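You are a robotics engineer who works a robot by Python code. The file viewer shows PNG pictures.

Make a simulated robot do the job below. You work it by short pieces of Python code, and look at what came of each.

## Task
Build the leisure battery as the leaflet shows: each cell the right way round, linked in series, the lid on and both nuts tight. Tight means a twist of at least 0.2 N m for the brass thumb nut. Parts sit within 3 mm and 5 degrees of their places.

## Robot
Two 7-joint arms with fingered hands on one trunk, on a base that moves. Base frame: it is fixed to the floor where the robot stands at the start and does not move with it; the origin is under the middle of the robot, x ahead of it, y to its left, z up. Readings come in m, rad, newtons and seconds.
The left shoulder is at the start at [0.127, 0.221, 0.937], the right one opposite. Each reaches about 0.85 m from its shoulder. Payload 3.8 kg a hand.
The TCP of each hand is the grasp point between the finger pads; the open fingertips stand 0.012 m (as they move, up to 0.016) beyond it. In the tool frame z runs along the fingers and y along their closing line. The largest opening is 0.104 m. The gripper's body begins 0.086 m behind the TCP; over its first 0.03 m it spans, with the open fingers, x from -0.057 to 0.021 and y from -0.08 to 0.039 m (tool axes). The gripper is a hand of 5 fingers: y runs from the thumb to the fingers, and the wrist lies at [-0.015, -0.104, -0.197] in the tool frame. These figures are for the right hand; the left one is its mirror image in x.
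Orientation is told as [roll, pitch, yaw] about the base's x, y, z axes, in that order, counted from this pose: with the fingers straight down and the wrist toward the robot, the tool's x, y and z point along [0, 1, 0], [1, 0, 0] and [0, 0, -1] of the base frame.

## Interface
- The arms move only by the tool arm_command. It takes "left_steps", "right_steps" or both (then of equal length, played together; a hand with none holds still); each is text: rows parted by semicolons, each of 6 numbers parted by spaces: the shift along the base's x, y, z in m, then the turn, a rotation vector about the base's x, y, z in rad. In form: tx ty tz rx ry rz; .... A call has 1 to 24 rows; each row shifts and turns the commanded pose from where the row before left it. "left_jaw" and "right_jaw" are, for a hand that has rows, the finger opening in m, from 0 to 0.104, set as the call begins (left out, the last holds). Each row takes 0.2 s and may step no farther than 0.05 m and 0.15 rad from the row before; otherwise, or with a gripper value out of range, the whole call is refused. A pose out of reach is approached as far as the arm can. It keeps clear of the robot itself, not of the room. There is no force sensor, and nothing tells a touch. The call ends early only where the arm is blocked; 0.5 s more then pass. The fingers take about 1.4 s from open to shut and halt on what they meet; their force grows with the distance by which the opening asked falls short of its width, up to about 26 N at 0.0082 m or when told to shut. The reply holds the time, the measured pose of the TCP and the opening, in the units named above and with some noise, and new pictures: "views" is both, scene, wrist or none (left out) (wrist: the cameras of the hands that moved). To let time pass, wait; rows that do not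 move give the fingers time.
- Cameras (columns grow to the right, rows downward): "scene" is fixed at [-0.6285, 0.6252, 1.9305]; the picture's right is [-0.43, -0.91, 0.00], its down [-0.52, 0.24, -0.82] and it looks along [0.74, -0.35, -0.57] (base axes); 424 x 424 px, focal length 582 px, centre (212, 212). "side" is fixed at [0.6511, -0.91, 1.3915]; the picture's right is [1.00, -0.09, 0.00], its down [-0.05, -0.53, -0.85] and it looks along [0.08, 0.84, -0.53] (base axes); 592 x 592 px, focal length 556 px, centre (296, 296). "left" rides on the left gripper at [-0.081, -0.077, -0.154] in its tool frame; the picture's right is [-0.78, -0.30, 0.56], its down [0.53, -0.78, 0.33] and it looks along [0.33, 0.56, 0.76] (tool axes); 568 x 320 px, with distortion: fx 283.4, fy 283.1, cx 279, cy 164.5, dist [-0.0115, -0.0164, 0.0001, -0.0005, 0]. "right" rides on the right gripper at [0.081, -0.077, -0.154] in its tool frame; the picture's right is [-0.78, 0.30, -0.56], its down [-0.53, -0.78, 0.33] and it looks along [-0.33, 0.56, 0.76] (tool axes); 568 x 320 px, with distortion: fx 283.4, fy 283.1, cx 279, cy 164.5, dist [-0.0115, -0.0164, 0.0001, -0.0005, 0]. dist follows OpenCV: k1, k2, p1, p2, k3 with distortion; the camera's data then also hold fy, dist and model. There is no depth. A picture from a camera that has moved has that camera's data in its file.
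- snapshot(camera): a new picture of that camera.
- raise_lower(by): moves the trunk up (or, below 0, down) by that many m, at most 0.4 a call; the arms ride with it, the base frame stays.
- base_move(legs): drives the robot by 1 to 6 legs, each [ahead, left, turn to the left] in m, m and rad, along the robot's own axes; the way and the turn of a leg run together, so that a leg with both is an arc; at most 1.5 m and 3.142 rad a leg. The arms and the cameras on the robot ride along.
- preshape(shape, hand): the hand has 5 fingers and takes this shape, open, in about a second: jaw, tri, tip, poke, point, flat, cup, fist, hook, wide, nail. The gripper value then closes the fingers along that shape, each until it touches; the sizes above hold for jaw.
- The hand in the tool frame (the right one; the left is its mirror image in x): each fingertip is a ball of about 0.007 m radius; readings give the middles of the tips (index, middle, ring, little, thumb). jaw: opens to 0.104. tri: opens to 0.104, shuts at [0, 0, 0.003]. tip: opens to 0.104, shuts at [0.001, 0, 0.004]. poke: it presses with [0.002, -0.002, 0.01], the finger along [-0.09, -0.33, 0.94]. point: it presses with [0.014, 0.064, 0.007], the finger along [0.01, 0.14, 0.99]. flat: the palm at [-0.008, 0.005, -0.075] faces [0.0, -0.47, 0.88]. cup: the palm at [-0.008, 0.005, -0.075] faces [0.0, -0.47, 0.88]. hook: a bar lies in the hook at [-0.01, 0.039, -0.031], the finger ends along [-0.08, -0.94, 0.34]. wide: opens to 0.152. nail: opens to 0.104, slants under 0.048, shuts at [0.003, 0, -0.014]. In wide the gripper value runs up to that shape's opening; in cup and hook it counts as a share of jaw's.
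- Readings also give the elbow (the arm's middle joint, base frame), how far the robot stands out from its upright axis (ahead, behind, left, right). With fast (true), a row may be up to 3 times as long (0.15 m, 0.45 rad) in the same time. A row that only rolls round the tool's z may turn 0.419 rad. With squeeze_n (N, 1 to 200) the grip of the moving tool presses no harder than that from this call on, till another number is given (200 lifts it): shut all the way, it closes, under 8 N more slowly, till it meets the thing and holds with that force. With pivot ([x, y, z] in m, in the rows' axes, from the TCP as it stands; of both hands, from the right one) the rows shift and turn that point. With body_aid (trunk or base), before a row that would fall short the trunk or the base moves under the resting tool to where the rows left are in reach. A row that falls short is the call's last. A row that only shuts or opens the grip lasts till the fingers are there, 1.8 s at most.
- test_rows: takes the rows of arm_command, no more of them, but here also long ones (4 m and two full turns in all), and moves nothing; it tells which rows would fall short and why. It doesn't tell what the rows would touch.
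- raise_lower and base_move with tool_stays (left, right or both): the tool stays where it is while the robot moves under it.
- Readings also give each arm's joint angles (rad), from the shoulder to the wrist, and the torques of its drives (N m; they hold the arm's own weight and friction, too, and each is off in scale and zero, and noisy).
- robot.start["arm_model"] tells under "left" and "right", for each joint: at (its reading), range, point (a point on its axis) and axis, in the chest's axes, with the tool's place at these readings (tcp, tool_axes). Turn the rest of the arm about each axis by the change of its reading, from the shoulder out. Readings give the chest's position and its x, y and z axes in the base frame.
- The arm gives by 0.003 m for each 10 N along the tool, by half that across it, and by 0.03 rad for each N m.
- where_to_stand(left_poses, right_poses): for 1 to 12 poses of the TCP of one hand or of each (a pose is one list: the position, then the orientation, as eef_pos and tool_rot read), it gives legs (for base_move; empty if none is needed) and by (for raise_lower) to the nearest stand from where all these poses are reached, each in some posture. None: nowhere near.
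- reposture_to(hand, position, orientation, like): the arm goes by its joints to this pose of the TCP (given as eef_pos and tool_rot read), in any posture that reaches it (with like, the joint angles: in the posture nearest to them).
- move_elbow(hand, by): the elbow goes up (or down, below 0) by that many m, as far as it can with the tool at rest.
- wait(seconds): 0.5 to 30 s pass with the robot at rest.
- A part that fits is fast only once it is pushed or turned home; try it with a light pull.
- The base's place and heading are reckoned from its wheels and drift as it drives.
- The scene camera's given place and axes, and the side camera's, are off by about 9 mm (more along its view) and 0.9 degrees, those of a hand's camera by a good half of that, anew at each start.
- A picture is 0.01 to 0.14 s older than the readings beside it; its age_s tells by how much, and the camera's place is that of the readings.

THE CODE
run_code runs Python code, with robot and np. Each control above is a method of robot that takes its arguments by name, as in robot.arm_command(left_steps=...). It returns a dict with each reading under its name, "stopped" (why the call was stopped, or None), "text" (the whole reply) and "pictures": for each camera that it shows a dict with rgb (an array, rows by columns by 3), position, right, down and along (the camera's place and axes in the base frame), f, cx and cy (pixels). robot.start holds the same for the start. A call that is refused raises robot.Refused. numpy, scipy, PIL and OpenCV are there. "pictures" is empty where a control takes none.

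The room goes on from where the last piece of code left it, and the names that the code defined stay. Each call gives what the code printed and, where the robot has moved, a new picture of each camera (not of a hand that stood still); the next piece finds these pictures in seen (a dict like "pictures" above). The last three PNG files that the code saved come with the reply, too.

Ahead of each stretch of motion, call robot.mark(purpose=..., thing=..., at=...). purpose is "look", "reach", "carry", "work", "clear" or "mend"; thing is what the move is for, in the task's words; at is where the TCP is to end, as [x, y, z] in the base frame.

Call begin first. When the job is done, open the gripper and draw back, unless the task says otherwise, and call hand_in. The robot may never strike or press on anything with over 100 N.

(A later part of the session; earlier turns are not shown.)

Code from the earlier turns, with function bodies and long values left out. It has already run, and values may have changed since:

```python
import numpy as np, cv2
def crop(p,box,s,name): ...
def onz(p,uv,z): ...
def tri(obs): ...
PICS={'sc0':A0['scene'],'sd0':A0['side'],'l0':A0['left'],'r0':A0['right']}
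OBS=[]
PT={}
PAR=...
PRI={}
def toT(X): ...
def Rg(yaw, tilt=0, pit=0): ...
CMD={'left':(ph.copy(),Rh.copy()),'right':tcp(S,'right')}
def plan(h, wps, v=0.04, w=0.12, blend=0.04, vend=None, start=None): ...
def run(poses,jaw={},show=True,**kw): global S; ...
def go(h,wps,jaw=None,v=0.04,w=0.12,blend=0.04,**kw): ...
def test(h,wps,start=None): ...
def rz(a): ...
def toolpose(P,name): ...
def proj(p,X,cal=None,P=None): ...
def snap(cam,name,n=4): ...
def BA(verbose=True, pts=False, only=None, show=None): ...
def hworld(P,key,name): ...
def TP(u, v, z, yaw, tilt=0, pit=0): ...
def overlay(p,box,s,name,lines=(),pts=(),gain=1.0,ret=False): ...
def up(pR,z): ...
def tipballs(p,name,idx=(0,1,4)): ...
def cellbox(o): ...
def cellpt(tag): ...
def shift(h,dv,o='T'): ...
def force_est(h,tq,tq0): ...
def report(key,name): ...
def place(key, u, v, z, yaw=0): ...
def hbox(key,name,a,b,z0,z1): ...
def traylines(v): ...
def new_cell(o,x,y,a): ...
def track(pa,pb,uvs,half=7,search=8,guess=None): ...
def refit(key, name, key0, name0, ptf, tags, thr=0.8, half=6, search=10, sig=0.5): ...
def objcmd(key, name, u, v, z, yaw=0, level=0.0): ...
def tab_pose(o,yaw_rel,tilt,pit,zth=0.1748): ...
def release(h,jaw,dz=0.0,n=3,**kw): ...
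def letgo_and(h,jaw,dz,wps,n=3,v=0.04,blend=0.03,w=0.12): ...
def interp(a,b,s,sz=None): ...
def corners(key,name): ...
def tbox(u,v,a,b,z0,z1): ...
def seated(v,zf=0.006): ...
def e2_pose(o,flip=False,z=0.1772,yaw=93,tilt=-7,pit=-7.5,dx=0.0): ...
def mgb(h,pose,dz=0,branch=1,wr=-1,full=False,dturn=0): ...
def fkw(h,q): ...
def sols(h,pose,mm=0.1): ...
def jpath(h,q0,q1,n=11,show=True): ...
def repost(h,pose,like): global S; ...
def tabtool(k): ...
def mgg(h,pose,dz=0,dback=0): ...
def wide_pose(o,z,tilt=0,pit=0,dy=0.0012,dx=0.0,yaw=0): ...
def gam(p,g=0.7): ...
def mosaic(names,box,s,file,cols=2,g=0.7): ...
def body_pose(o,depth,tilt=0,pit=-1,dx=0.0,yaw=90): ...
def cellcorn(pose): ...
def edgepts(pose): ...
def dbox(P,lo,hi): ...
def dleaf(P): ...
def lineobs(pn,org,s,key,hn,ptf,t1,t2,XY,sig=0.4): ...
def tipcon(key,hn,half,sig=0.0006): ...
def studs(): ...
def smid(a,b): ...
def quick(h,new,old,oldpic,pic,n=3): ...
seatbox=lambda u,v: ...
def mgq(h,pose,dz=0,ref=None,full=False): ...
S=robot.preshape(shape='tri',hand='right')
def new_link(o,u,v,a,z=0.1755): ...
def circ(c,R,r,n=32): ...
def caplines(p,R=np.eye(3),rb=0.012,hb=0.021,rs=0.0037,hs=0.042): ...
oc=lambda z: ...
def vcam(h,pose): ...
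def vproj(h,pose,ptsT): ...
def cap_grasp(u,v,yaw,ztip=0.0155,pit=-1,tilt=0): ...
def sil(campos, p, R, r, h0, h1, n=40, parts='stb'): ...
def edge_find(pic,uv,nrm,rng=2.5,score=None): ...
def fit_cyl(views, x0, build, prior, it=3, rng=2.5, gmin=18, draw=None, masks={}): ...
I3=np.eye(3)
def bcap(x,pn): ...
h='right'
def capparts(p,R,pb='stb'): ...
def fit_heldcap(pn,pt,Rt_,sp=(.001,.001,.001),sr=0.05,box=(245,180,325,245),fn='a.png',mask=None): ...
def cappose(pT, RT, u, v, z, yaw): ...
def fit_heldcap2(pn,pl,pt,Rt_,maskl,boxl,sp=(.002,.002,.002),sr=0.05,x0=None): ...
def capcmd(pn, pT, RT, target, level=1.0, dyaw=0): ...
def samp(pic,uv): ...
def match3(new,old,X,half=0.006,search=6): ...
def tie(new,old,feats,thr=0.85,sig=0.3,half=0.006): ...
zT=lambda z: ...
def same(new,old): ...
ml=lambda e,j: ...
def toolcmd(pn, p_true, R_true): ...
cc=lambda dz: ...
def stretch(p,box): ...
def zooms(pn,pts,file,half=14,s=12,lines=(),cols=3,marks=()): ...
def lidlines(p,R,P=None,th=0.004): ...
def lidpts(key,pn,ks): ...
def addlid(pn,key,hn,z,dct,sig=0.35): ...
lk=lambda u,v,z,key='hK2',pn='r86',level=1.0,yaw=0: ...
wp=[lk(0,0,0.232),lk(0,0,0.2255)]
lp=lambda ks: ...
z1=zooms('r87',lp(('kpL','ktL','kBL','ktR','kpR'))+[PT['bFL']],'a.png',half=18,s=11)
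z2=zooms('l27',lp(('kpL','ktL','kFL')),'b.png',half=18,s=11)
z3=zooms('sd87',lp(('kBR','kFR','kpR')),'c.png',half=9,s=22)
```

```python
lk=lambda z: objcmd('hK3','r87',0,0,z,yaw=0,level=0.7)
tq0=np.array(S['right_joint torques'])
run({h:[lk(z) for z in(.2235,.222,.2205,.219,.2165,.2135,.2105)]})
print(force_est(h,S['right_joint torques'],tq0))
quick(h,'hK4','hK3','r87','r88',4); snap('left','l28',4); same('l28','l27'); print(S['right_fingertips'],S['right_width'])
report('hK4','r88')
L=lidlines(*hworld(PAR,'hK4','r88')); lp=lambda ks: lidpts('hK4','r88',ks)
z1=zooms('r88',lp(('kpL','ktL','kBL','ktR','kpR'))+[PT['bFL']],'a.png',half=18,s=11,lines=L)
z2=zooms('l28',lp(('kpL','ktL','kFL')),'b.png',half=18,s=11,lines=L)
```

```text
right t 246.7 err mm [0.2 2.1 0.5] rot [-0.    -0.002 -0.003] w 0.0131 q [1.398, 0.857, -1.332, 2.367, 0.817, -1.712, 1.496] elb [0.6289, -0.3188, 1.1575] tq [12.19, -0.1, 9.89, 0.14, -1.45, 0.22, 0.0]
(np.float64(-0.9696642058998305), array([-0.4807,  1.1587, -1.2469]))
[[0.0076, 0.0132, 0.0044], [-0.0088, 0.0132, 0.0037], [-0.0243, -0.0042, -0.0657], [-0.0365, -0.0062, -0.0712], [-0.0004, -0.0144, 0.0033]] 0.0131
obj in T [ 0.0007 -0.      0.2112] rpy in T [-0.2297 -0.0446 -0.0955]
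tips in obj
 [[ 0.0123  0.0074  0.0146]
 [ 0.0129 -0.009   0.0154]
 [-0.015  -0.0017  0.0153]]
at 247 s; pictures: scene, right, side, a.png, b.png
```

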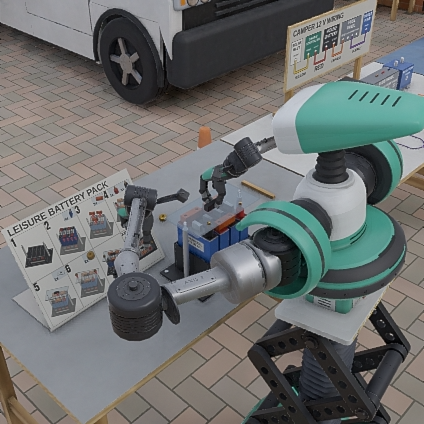

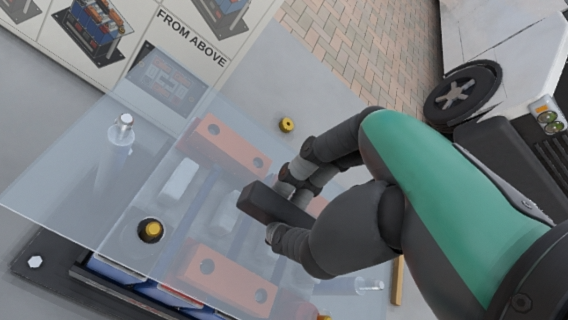

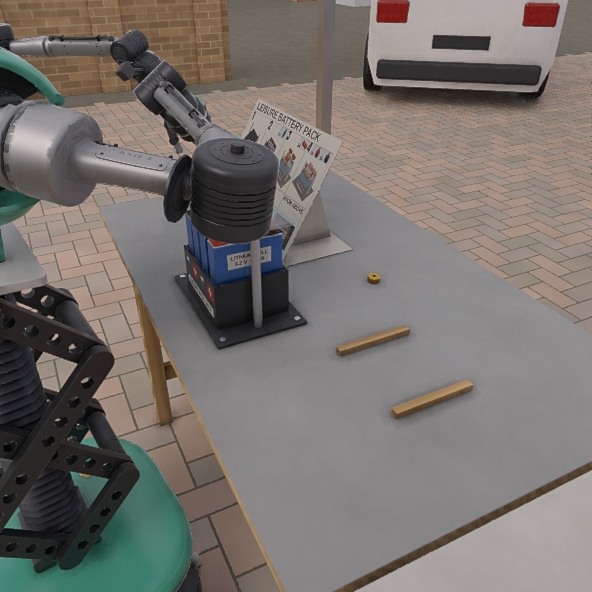

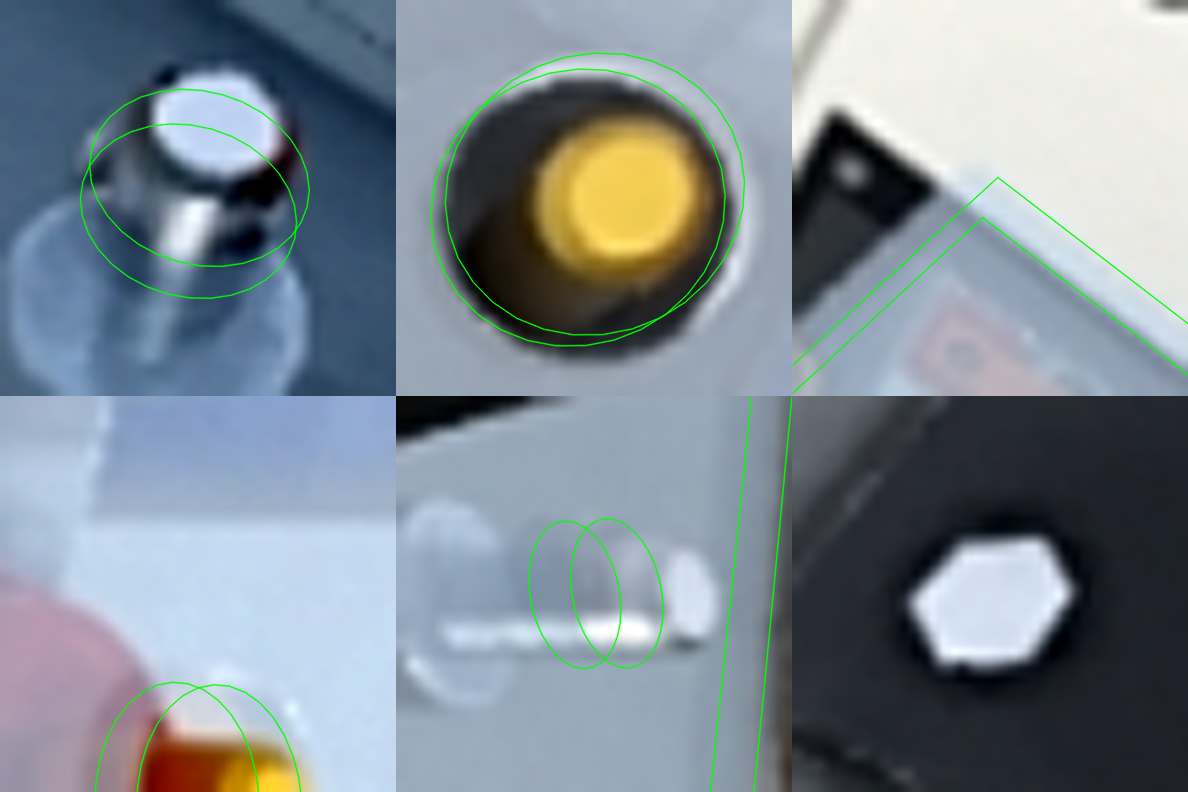

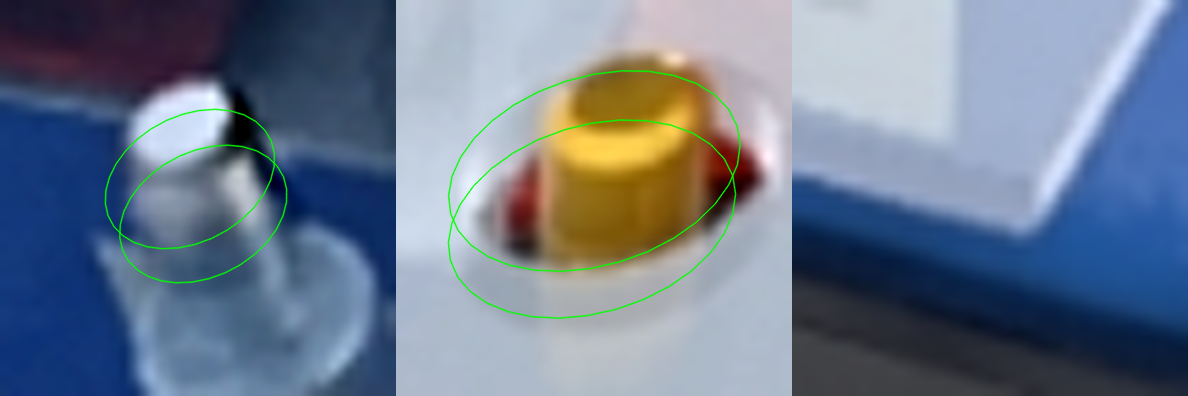

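```python
robot.mark(purpose='work',thing='lid: press home',at=list(map(float,lk(0.1965)[0])))
run({h:[lk(z) for z in(.2075,.2045,.202,.200,.198,.1965)]})
print(force_est(h,S['right_joint torques'],tq0))
quick(h,'hK5','hK3','r87','r89',4); snap('left','l29',4); same('l29','l27'); print(S['right_fingertips'],S['right_width'])
report('hK5','r89')
L=lidlines(*hworld(PAR,'hK5','r89')); lp=lambda ks: lidpts('hK5','r89',ks)
z1=zooms('r89',lp(('kpL','ktL','kBL','ktR','kpR'))+[PT['bFL']],'a.png',half=18,s=11,lines=L)
z2=zooms('l29',lp(('kpL','ktL','kFL')),'b.png',half=18,s=11,lines=L)
z3=zooms('l29',[PT['nutA']],'c.png',half=20,s=20,cols=1)
```

```text
right t 248.1 err mm [-0.3  1.4  3. ] rot [ 0.004 -0.005 -0.004] w 0.0132 q [1.374, 0.859, -1.349, 2.367, 0.777, -1.698, 1.503] elb [0.6262, -0.3216, 1.1539] tq [8.53, 0.18, 6.24, 0.24, -0.1, 0.43, -0.01]
(np.float64(-10.837339582236664), array([ -2.0137,   0.4551, -10.3268]))
[[0.0076, 0.0132, 0.0044], [-0.0088, 0.0132, 0.0037], [-0.0243, -0.0042, -0.0657], [-0.0365, -0.0062, -0.0712], [-0.0004, -0.0144, 0.0033]] 0.0132
obj in T [0.0006 0.0001 0.2007] rpy in T [-0.1218 -0.3855 -0.1665]
tips in obj
 [[ 0.0123  0.0074  0.0146]
 [ 0.0129 -0.009   0.0154]
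 [-0.015  -0.0017  0.0153]]
at 248 s; pictures: scene, right, side, a.png, b.png, c.png
```

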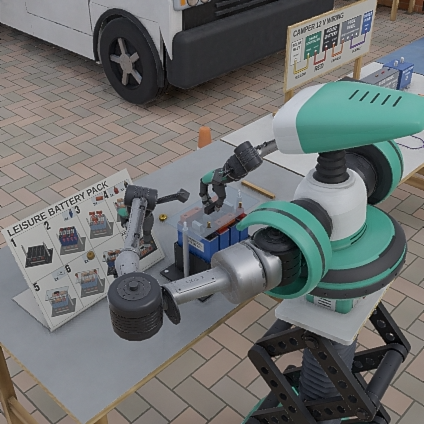

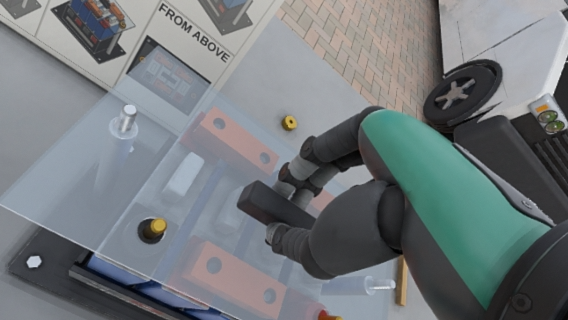

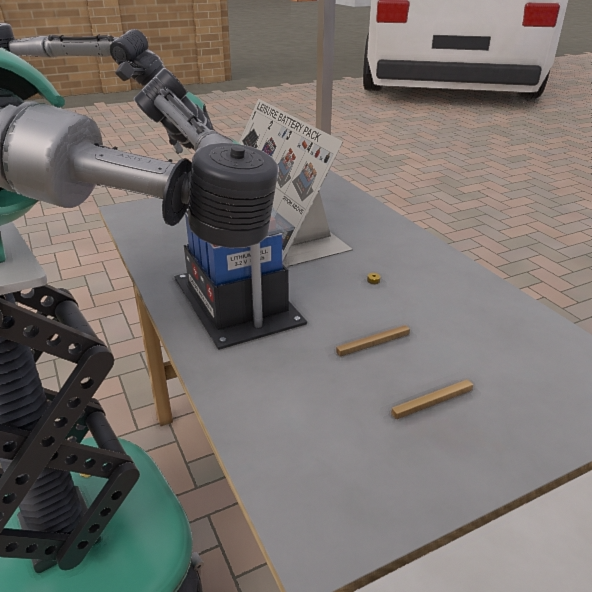

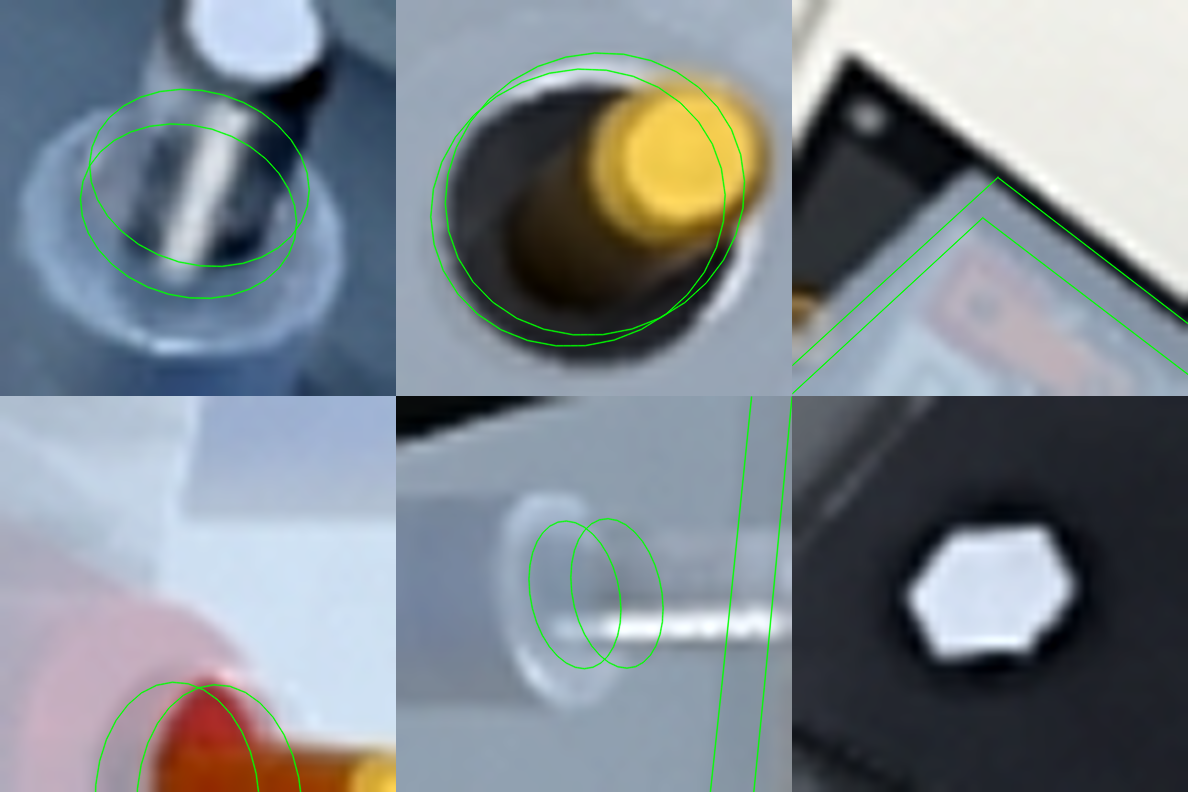

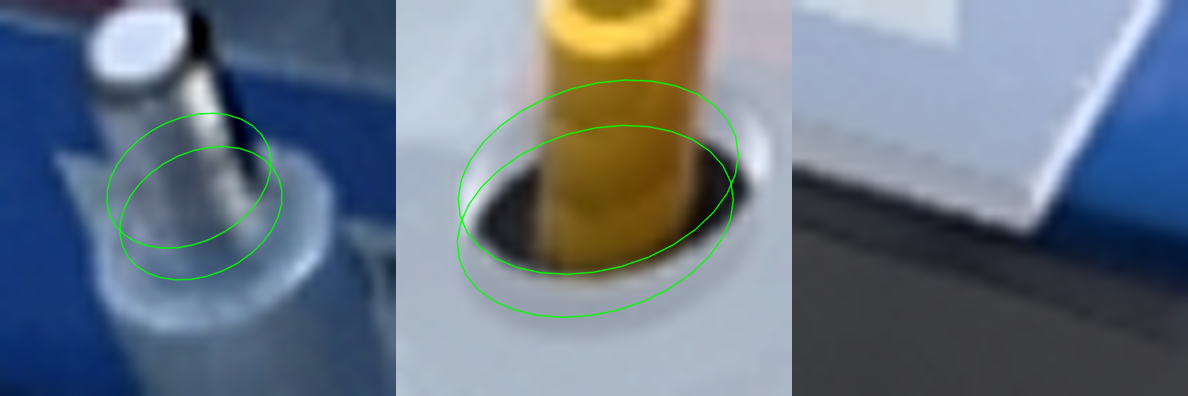

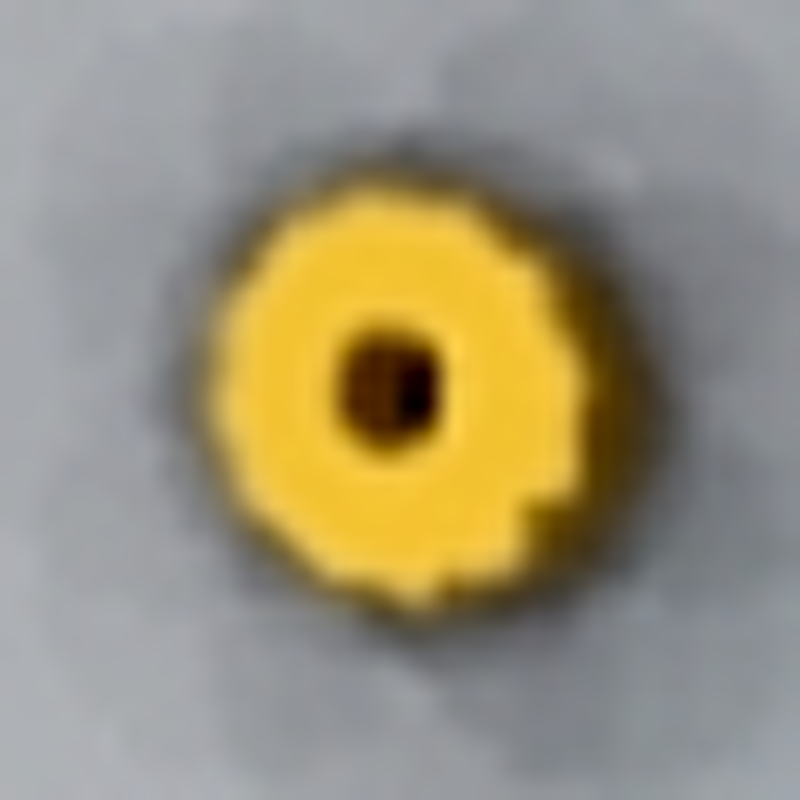

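```python
def grid(pn,x=0,ys=np.arange(-0.04,0.041,0.01),zs=np.arange(-0.02,0.0201,0.005)):
    t,Rt=toolpose(PAR,pn)
    return [[t+Rt@[x,y,z] for z in(zs[0],zs[-1])] for y in ys]+[([t+Rt@[x,y,z] for y in(ys[0],ys[-1])],(255,0,0) if abs(z)<1e-6 else (0,255,0)) for z in zs]
t,Rt=toolpose(PAR,'r82')
overlay(PICS['sd82'],(378,308,438,348),20,'a.png',lines=grid('r82'),pts=[t+Rt@PICS['r82']['tips'][i] for i in(0,1,4)],gain=1.3)
crop(gam(PICS['sd82'],0.75),(378,308,438,348),20,'b.png')
overlay(PICS['r82'],(245,155,335,280),8,'c.png',pts=[t+Rt@PICS['r82']['tips'][i] for i in(0,1,4)]+[t+Rt@(PICS['r82']['tips'][4]+[0,0,z]) for z in(0.005,0.01,0.015)],gain=1.3)
print(PICS['r82']['tips'])
```

```text
[[ 0.008   0.0218  0.0047]
 [-0.0085  0.022   0.003 ]
 [-0.0252 -0.0069 -0.0551]
 [-0.0357 -0.0078 -0.0621]
 [ 0.     -0.0243  0.0036]]
at 248 s; pictures: a.png, b.png, c.png
```

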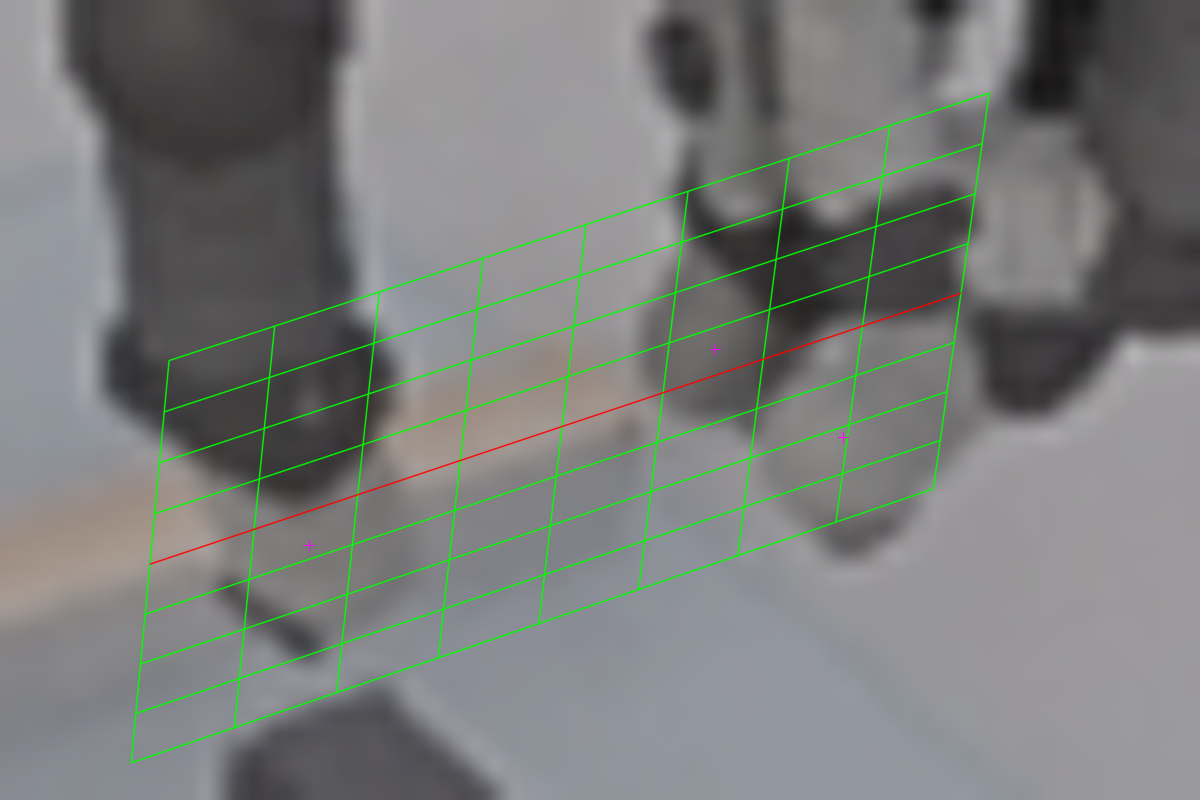

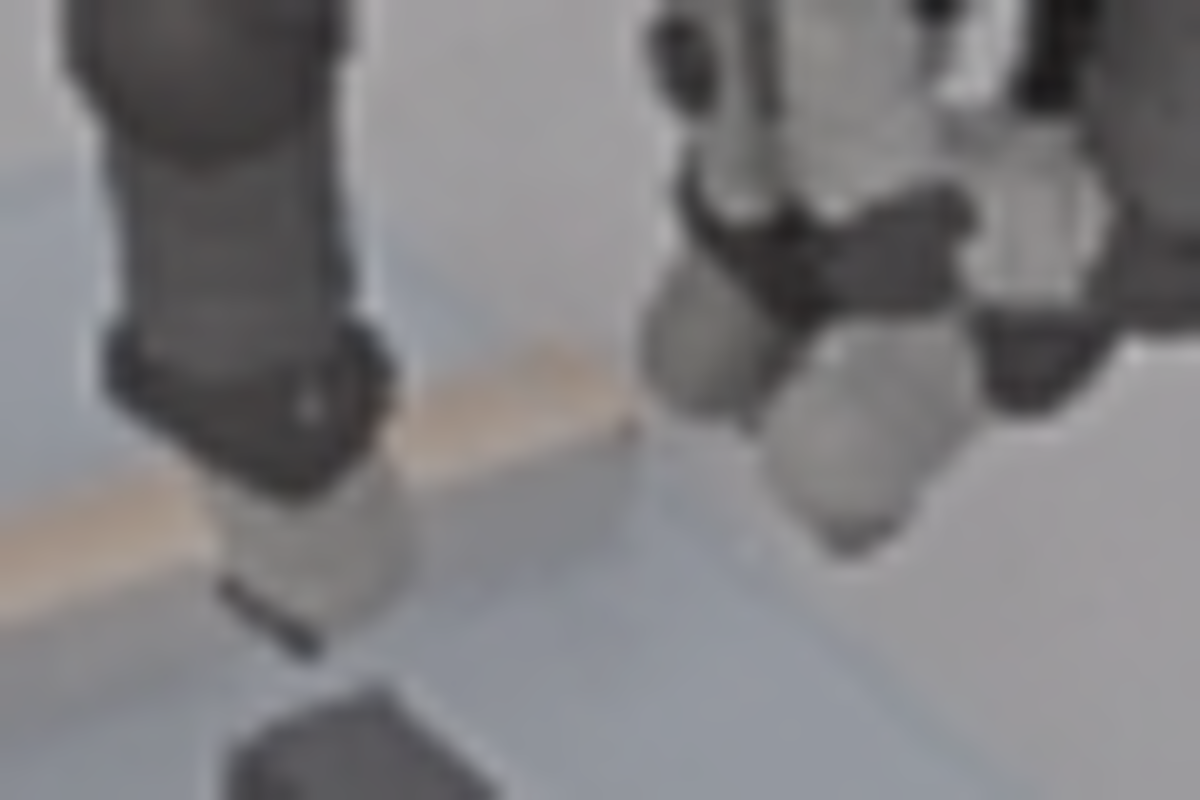

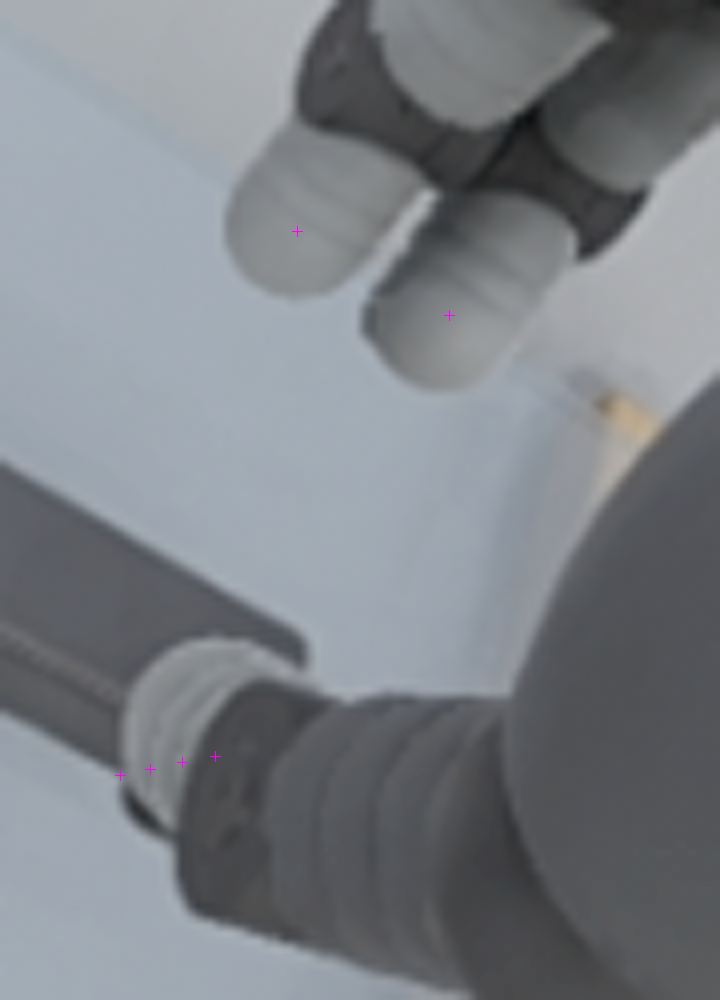

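```python
crop(gam(PICS['l29'],0.8),(230,100,420,320),5,'a.png')
for uv in [(367,113),(290,243),(262,290)]: print(toT(onz(PICS['l29'],np.array(uv,float),zT(0))))
nA=toT(PT['nutA']); nB=toT(PT['nutB']); print(nA,nB, toT(onz(PICS['l29'],z3(390,390),zT(0.011))))
def nut_grasp(u,v,yaw,z=0.0125,pit=0): return TP(u,v,z,yaw,0,pit)
c=CMD['right']
wr=[(c[0]+[0,0,0.045],c[1]),TP(0.12,-0.06,0.265,8),TP(0.26,-0.062,0.15,18),TP(nB[0],nB[1],0.055,20)]
wl=[TP(0.03,0.285,0.14,-12),TP(nA[0],nA[1],0.055,0)]
print([mgq('right',w) for w in wr],[mgq('left',w) for w in wl])
test('right',wr+[TP(nB[0],nB[1],0.0125,20),TP(nB[0],nB[1],0.08,20),TP(0.17,-0.13,0.24,70),TP(0.06,-0.14,0.275,140),TP(0,-0.112,0.25,200),TP(0,-0.112,0.225,200),TP(0,-0.112,0.22,130),TP(0,-0.112,0.215,50)])
test('left',wl+[TP(nA[0],nA[1],0.0125,0),TP(nA[0],nA[1],0.1,0),TP(0.01,0.2,0.26,20),TP(0,0.112,0.25,30),TP(0,0.112,0.225,30),TP(0,0.112,0.22,-40),TP(0,0.112,0.22,-110),TP(0,0.112,0.215,-180)])
```

```text
[0.1332 0.0791 0.    ]
[0.1281 0.3209 0.    ]
[0.1263 0.4087 0.    ]
[0.0444 0.2972 0.0111] [ 0.2926 -0.0568  0.011 ] [0.0447 0.2967 0.011 ]
[0.15, 0.5, 1.08, 0.88] [0.43, 0.58]
every row is in reach
right fingertips at the last pose, as now bent (base frame): [[0.646, -0.044, 0.992], [0.662, -0.049, 0.993], [0.672, -0.07, 1.062], [0.683, -0.076, 1.067], [0.645, -0.072, 0.993]]
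every row is in reach
left fingertips at the last pose, as now bent (base frame): [[0.544, 0.148, 0.991], [0.551, 0.133, 0.991], [0.583, 0.129, 1.05], [0.588, 0.117, 1.057], [0.589, 0.157, 0.992]]
at 248 s; pictures: scene, side, a.png
```

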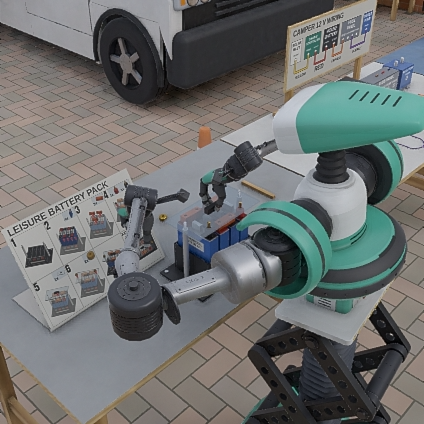

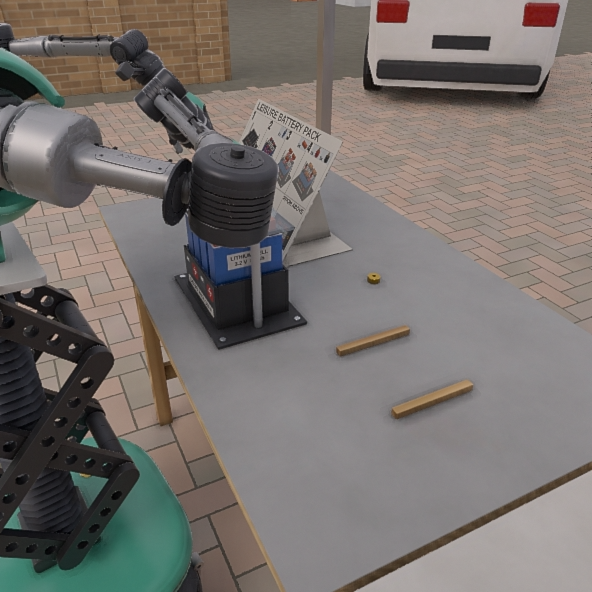

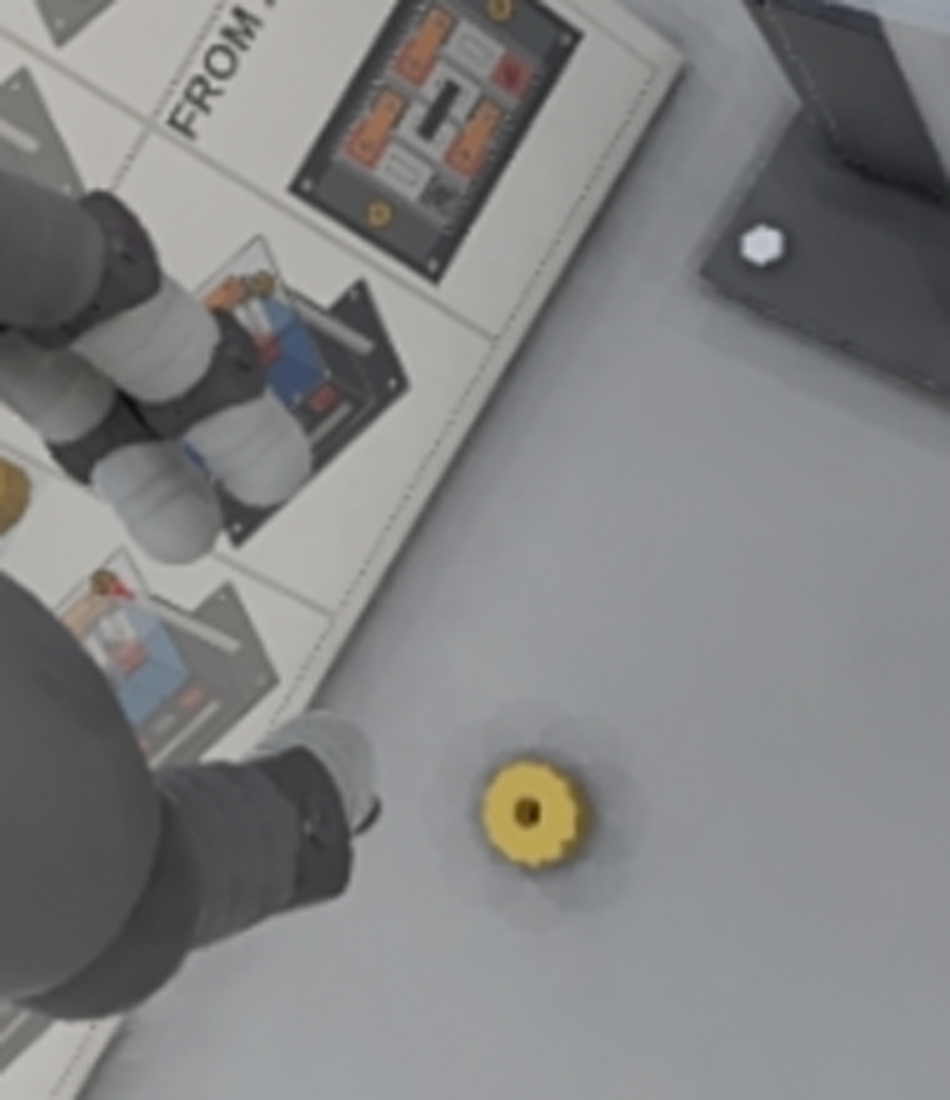

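```python
Pr=[c,c]+plan('right',wr,v=0.042,w=0.12,blend=0.03); Pl=plan('left',wl,v=0.022,w=0.06,blend=0.04); print(len(Pr),len(Pl))
robot.mark(purpose='reach',thing='brass thumb nuts (after letting go of the lid)',at=list(map(float,wr[-1][0])))
run({'right':Pr,'left':Pl},{'right':0.04,'left':0.04})
snap('right','r90',5); snap('left','l30',5); snap('side','sd90',4); snap('scene','sc90',4)
z1=zooms('r90',[PT['nutB']],'a.png',half=30,s=15,cols=1,marks=[PT['nutB']])
z2=zooms('l30',[PT['nutA']],'b.png',half=30,s=15,cols=1,marks=[PT['nutA']])
```

```text
16 12
right t 251.7 err mm [-0.1  0.1  0. ] rot [-0.003  0.005 -0.003] w 0.04 q [1.236, 0.497, -1.325, 0.918, 1.073, -0.761, 0.305] elb [0.6204, -0.2226, 1.1036] tq [17.95, 1.03, 7.84, 1.42, -0.16, 0.9, -0.01]
left t 251.7 err mm [-0.4  0.7 -0.4] rot [0.003 0.006 0.001] w 0.0399 q [1.253, 1.026, -1.627, 1.93, 0.637, -0.897, 1.093] elb [0.1419, 0.4154, 1.1365] tq [17.94, 3.54, 5.77, 2.09, -0.43, 0.55, -0.12]
at 252 s; pictures: scene, right, left, side, a.png, b.png
```

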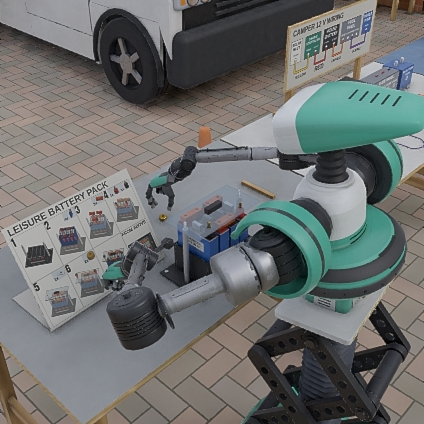

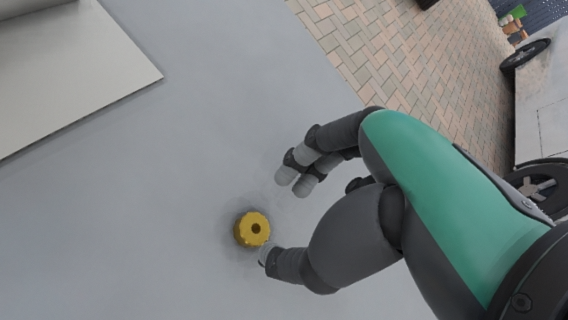

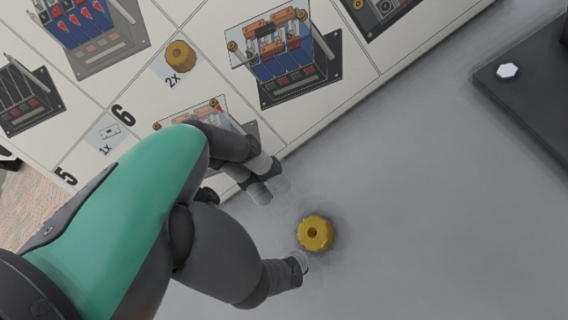

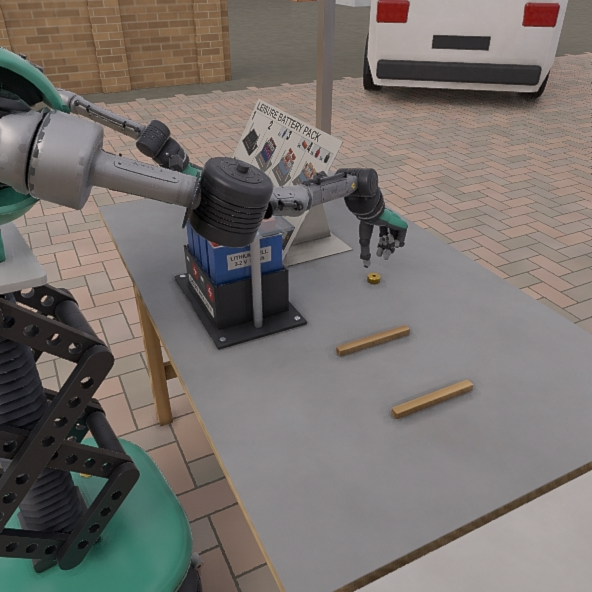

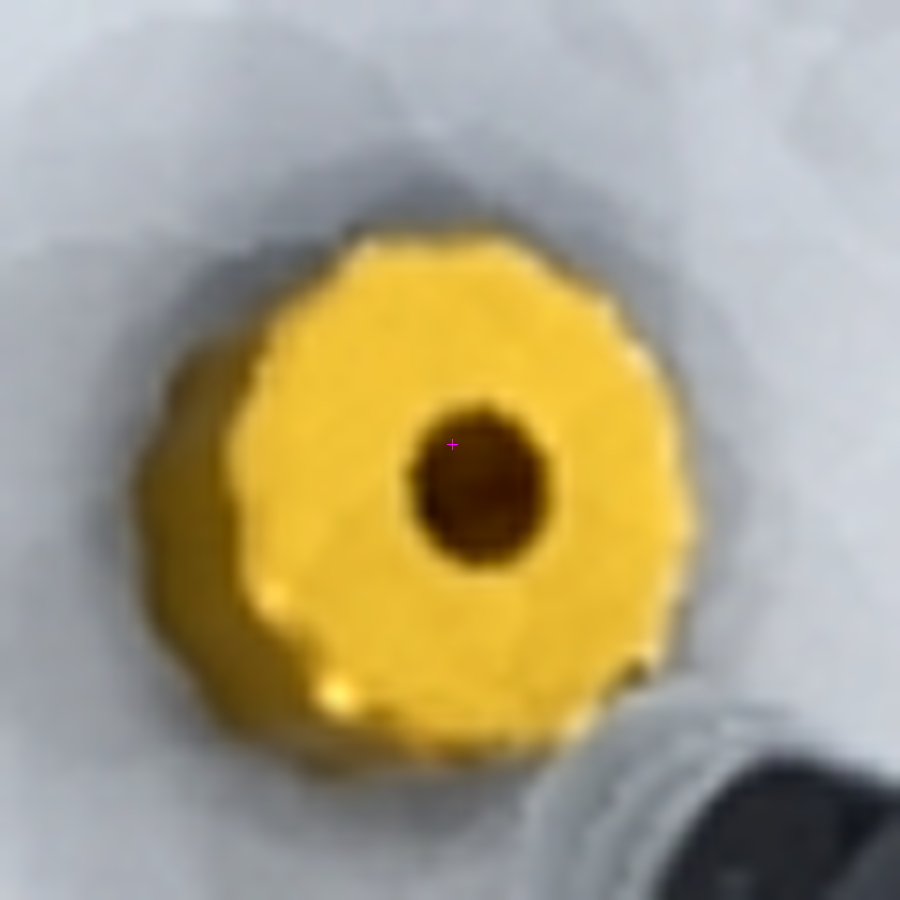

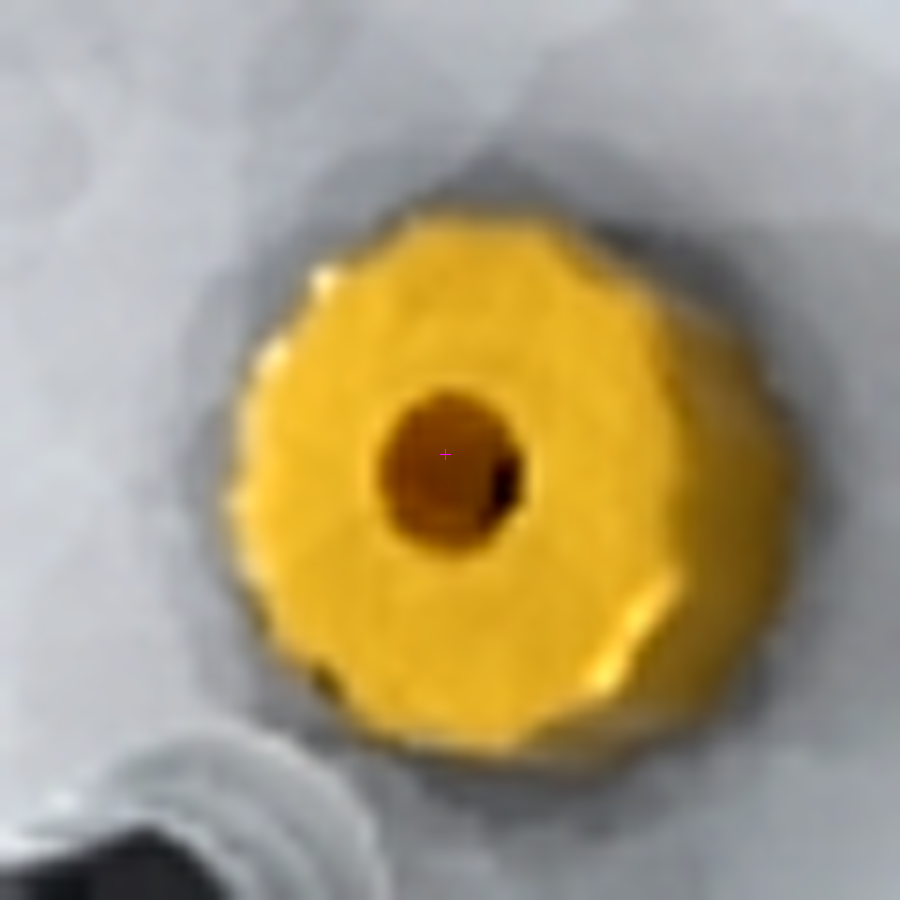

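```python
def bxat(pn,X,half=30):
    uv=proj(PICS[pn],X); return (int(uv[0])-half,int(uv[1])-half,int(uv[0])+half,int(uv[1])+half)
res={}
for pn,z,xy,fn in(('r90',z1,(481,488),'a.png'),('l30',z2,(451,471),'b.png')):
    p0=onz(PICS[pn],z(*xy),zT(0.012))
    b=lambda x,n:[(np.array([x[0],x[1],x[2]]),I3,x[3],0,x[4],'stb'),(np.array([x[0],x[1],x[2]]),I3,x[5],0,x[4],'tn')]
    x,sd,md=fit_cyl([pn],[p0[0],p0[1],zT(0),0.0135,0.012,0.0042],b,[.003,.003,.0004,.002,.003,.001],rng=2.5,draw={pn:(bxat(pn,p0),15,fn)})
    print(pn,toT(x[:3]),x[3:],sd,md); res[pn]=x
print(toT(tri([(PICS['l30'],z2(451,471)),(PICS['l29'],z3(390,390))])))
```

```text
r90 [ 0.2901 -0.0584 -0.    ] [0.0127 0.0149 0.0041] [0.0003 0.0001 0.0004 0.0001 0.0004 0.0001] 0.11579723012200112
l30 [ 0.0422  0.2961 -0.    ] [0.0133 0.014  0.0041] [0.0001 0.0003 0.0004 0.0001 0.0004 0.0001] 0.1914736322605117
[0.0427 0.2959 0.0147]
at 252 s; pictures: a.png, b.png
```

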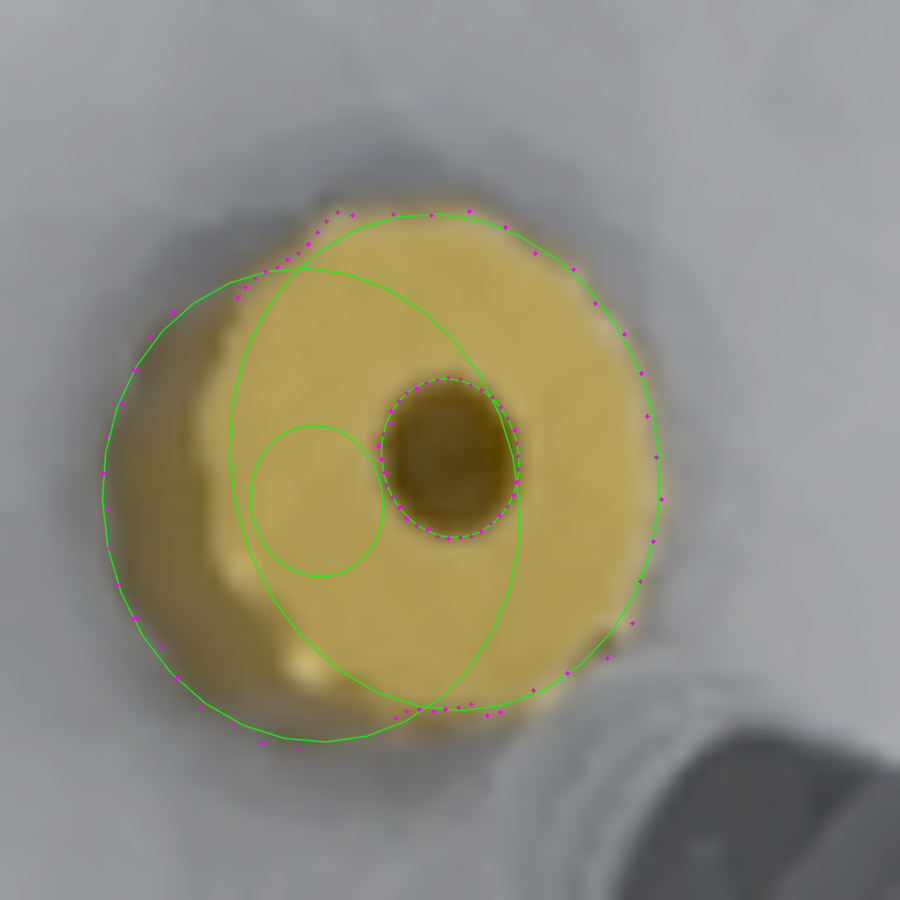

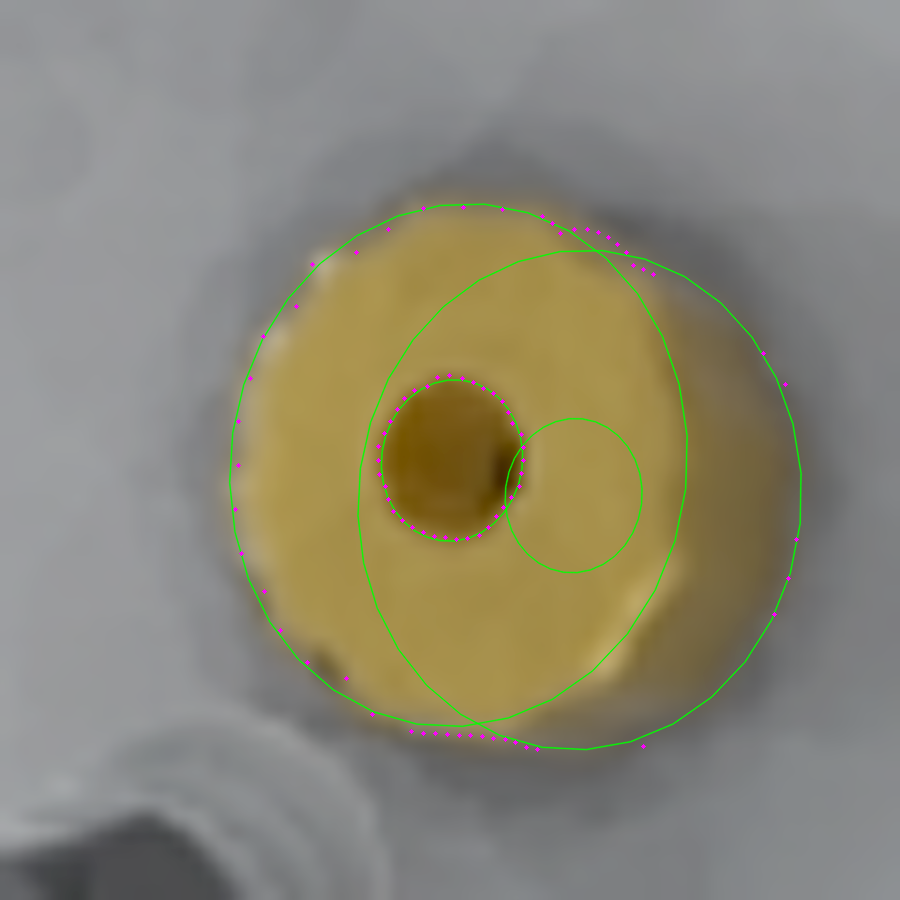

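```python
NUT=[0.013,0.0143,0.0041]
nBp=res['r90'][:3].copy(); nAp=res['l30'][:3].copy()
Rr=rz(PAR['T_a'])@Rg(20,0,-0.5); Rl=rz(PAR['T_a'])@Rg(0,0,-0.5)
gr=toolcmd('r90',nBp+[0,0,0.0137]-Rr@np.array([0,-0.0008,0]),Rr); gl=toolcmd('l30',nAp+[0,0,0.0137]-Rl@np.array([0,-0.0008,0]),Rl)
test('right',[gr]); test('left',[gl])
tqr=np.array(S['right_joint torques']); tql=np.array(S['left_joint torques'])
robot.mark(purpose='reach',thing='brass thumb nuts',at=list(map(float,gr[0])))
run({'right':plan('right',[gr],v=0.011),'left':plan('left',[gl],v=0.011)})
print(force_est('right',S['right_joint torques'],tqr),force_est('left',S['left_joint torques'],tql))
snap('right','r91',5); snap('left','l31',5)
def nutparts(p,R,pb='stb'): return [(p,R,NUT[0],0,NUT[1],pb),(p,R,NUT[2],0,NUT[1],'tn')]
inh={}
for pn,p0,fn in(('r91',nBp,'a.png'),('l31',nAp,'b.png')):
    x,sd,md=fit_cyl([pn],p0,lambda x,n:nutparts(np.array(x),I3),[.002,.002,.0004],rng=3.5,draw={pn:(bxat(pn,p0+[0,0,.008],45),10,fn)})
    t,Rt=toolpose(PAR,pn); inh[pn]=(Rt.T@(x-t),Rt.T); print(pn,toT(x),'in tool',inh[pn][0],'axis',Rt.T[:,2],PICS[pn]['tips'][[0,1,4]].tolist())
```

```text
every row is in reach
right fingertips at the last pose, as now bent (base frame): [[0.914, 0.124, 0.79], [0.926, 0.11, 0.79], [0.911, 0.075, 0.85], [0.918, 0.066, 0.856], [0.88, 0.08, 0.79]]
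every row is in reach
left fingertips at the last pose, as now bent (base frame): [[0.568, 0.337, 0.79], [0.561, 0.354, 0.79], [0.523, 0.355, 0.849], [0.517, 0.367, 0.856], [0.513, 0.325, 0.791]]
right t 253.3 err mm [-0.7  1.6  0.8] rot [-0.002  0.001  0.008] w 0.04 q [1.173, 0.445, -1.316, 0.813, 1.073, -0.654, 0.243] elb [0.6104, -0.2112, 1.0869] tq [18.04, 1.0, 7.17, 1.41, -0.12, 0.85, 0.02]
left t 253.3 err mm [-0.1 -1.8 -0.6] rot [0.004 0.001 0.002] w 0.0399 q [1.161, 0.99, -1.634, 1.866, 0.508, -0.829, 1.166] elb [0.147, 0.4103, 1.1183] tq [17.34, 4.17, 5.27, 2.28, -0.55, 0.48, -0.07]
(np.float64(-0.269092066846799), array([-0.2344, -0.1557, -0.0928])) (np.float64(-1.157044714227906), array([-2.2097, -0.1161,  0.6508]))
r91 [ 0.2907 -0.0578 -0.0003] in tool [-0.0007 -0.0017  0.015 ] axis [-0.0021  0.0139 -0.9999] [[0.0095, 0.0269, 0.0041], [-0.0092, 0.0264, 0.0034], [0.0006, -0.0276, 0.0029]]
l31 [0.0422 0.2951 0.0003] in tool [ 0.0006 -0.0004  0.0134] axis [-0.0014  0.0141 -0.9999] [[-0.0089, 0.0272, 0.0042], [0.0095, 0.0273, 0.0033], [0.0006, -0.0282, 0.0021]]
at 253 s; pictures: scene, right, left, side, a.png, b.png
```

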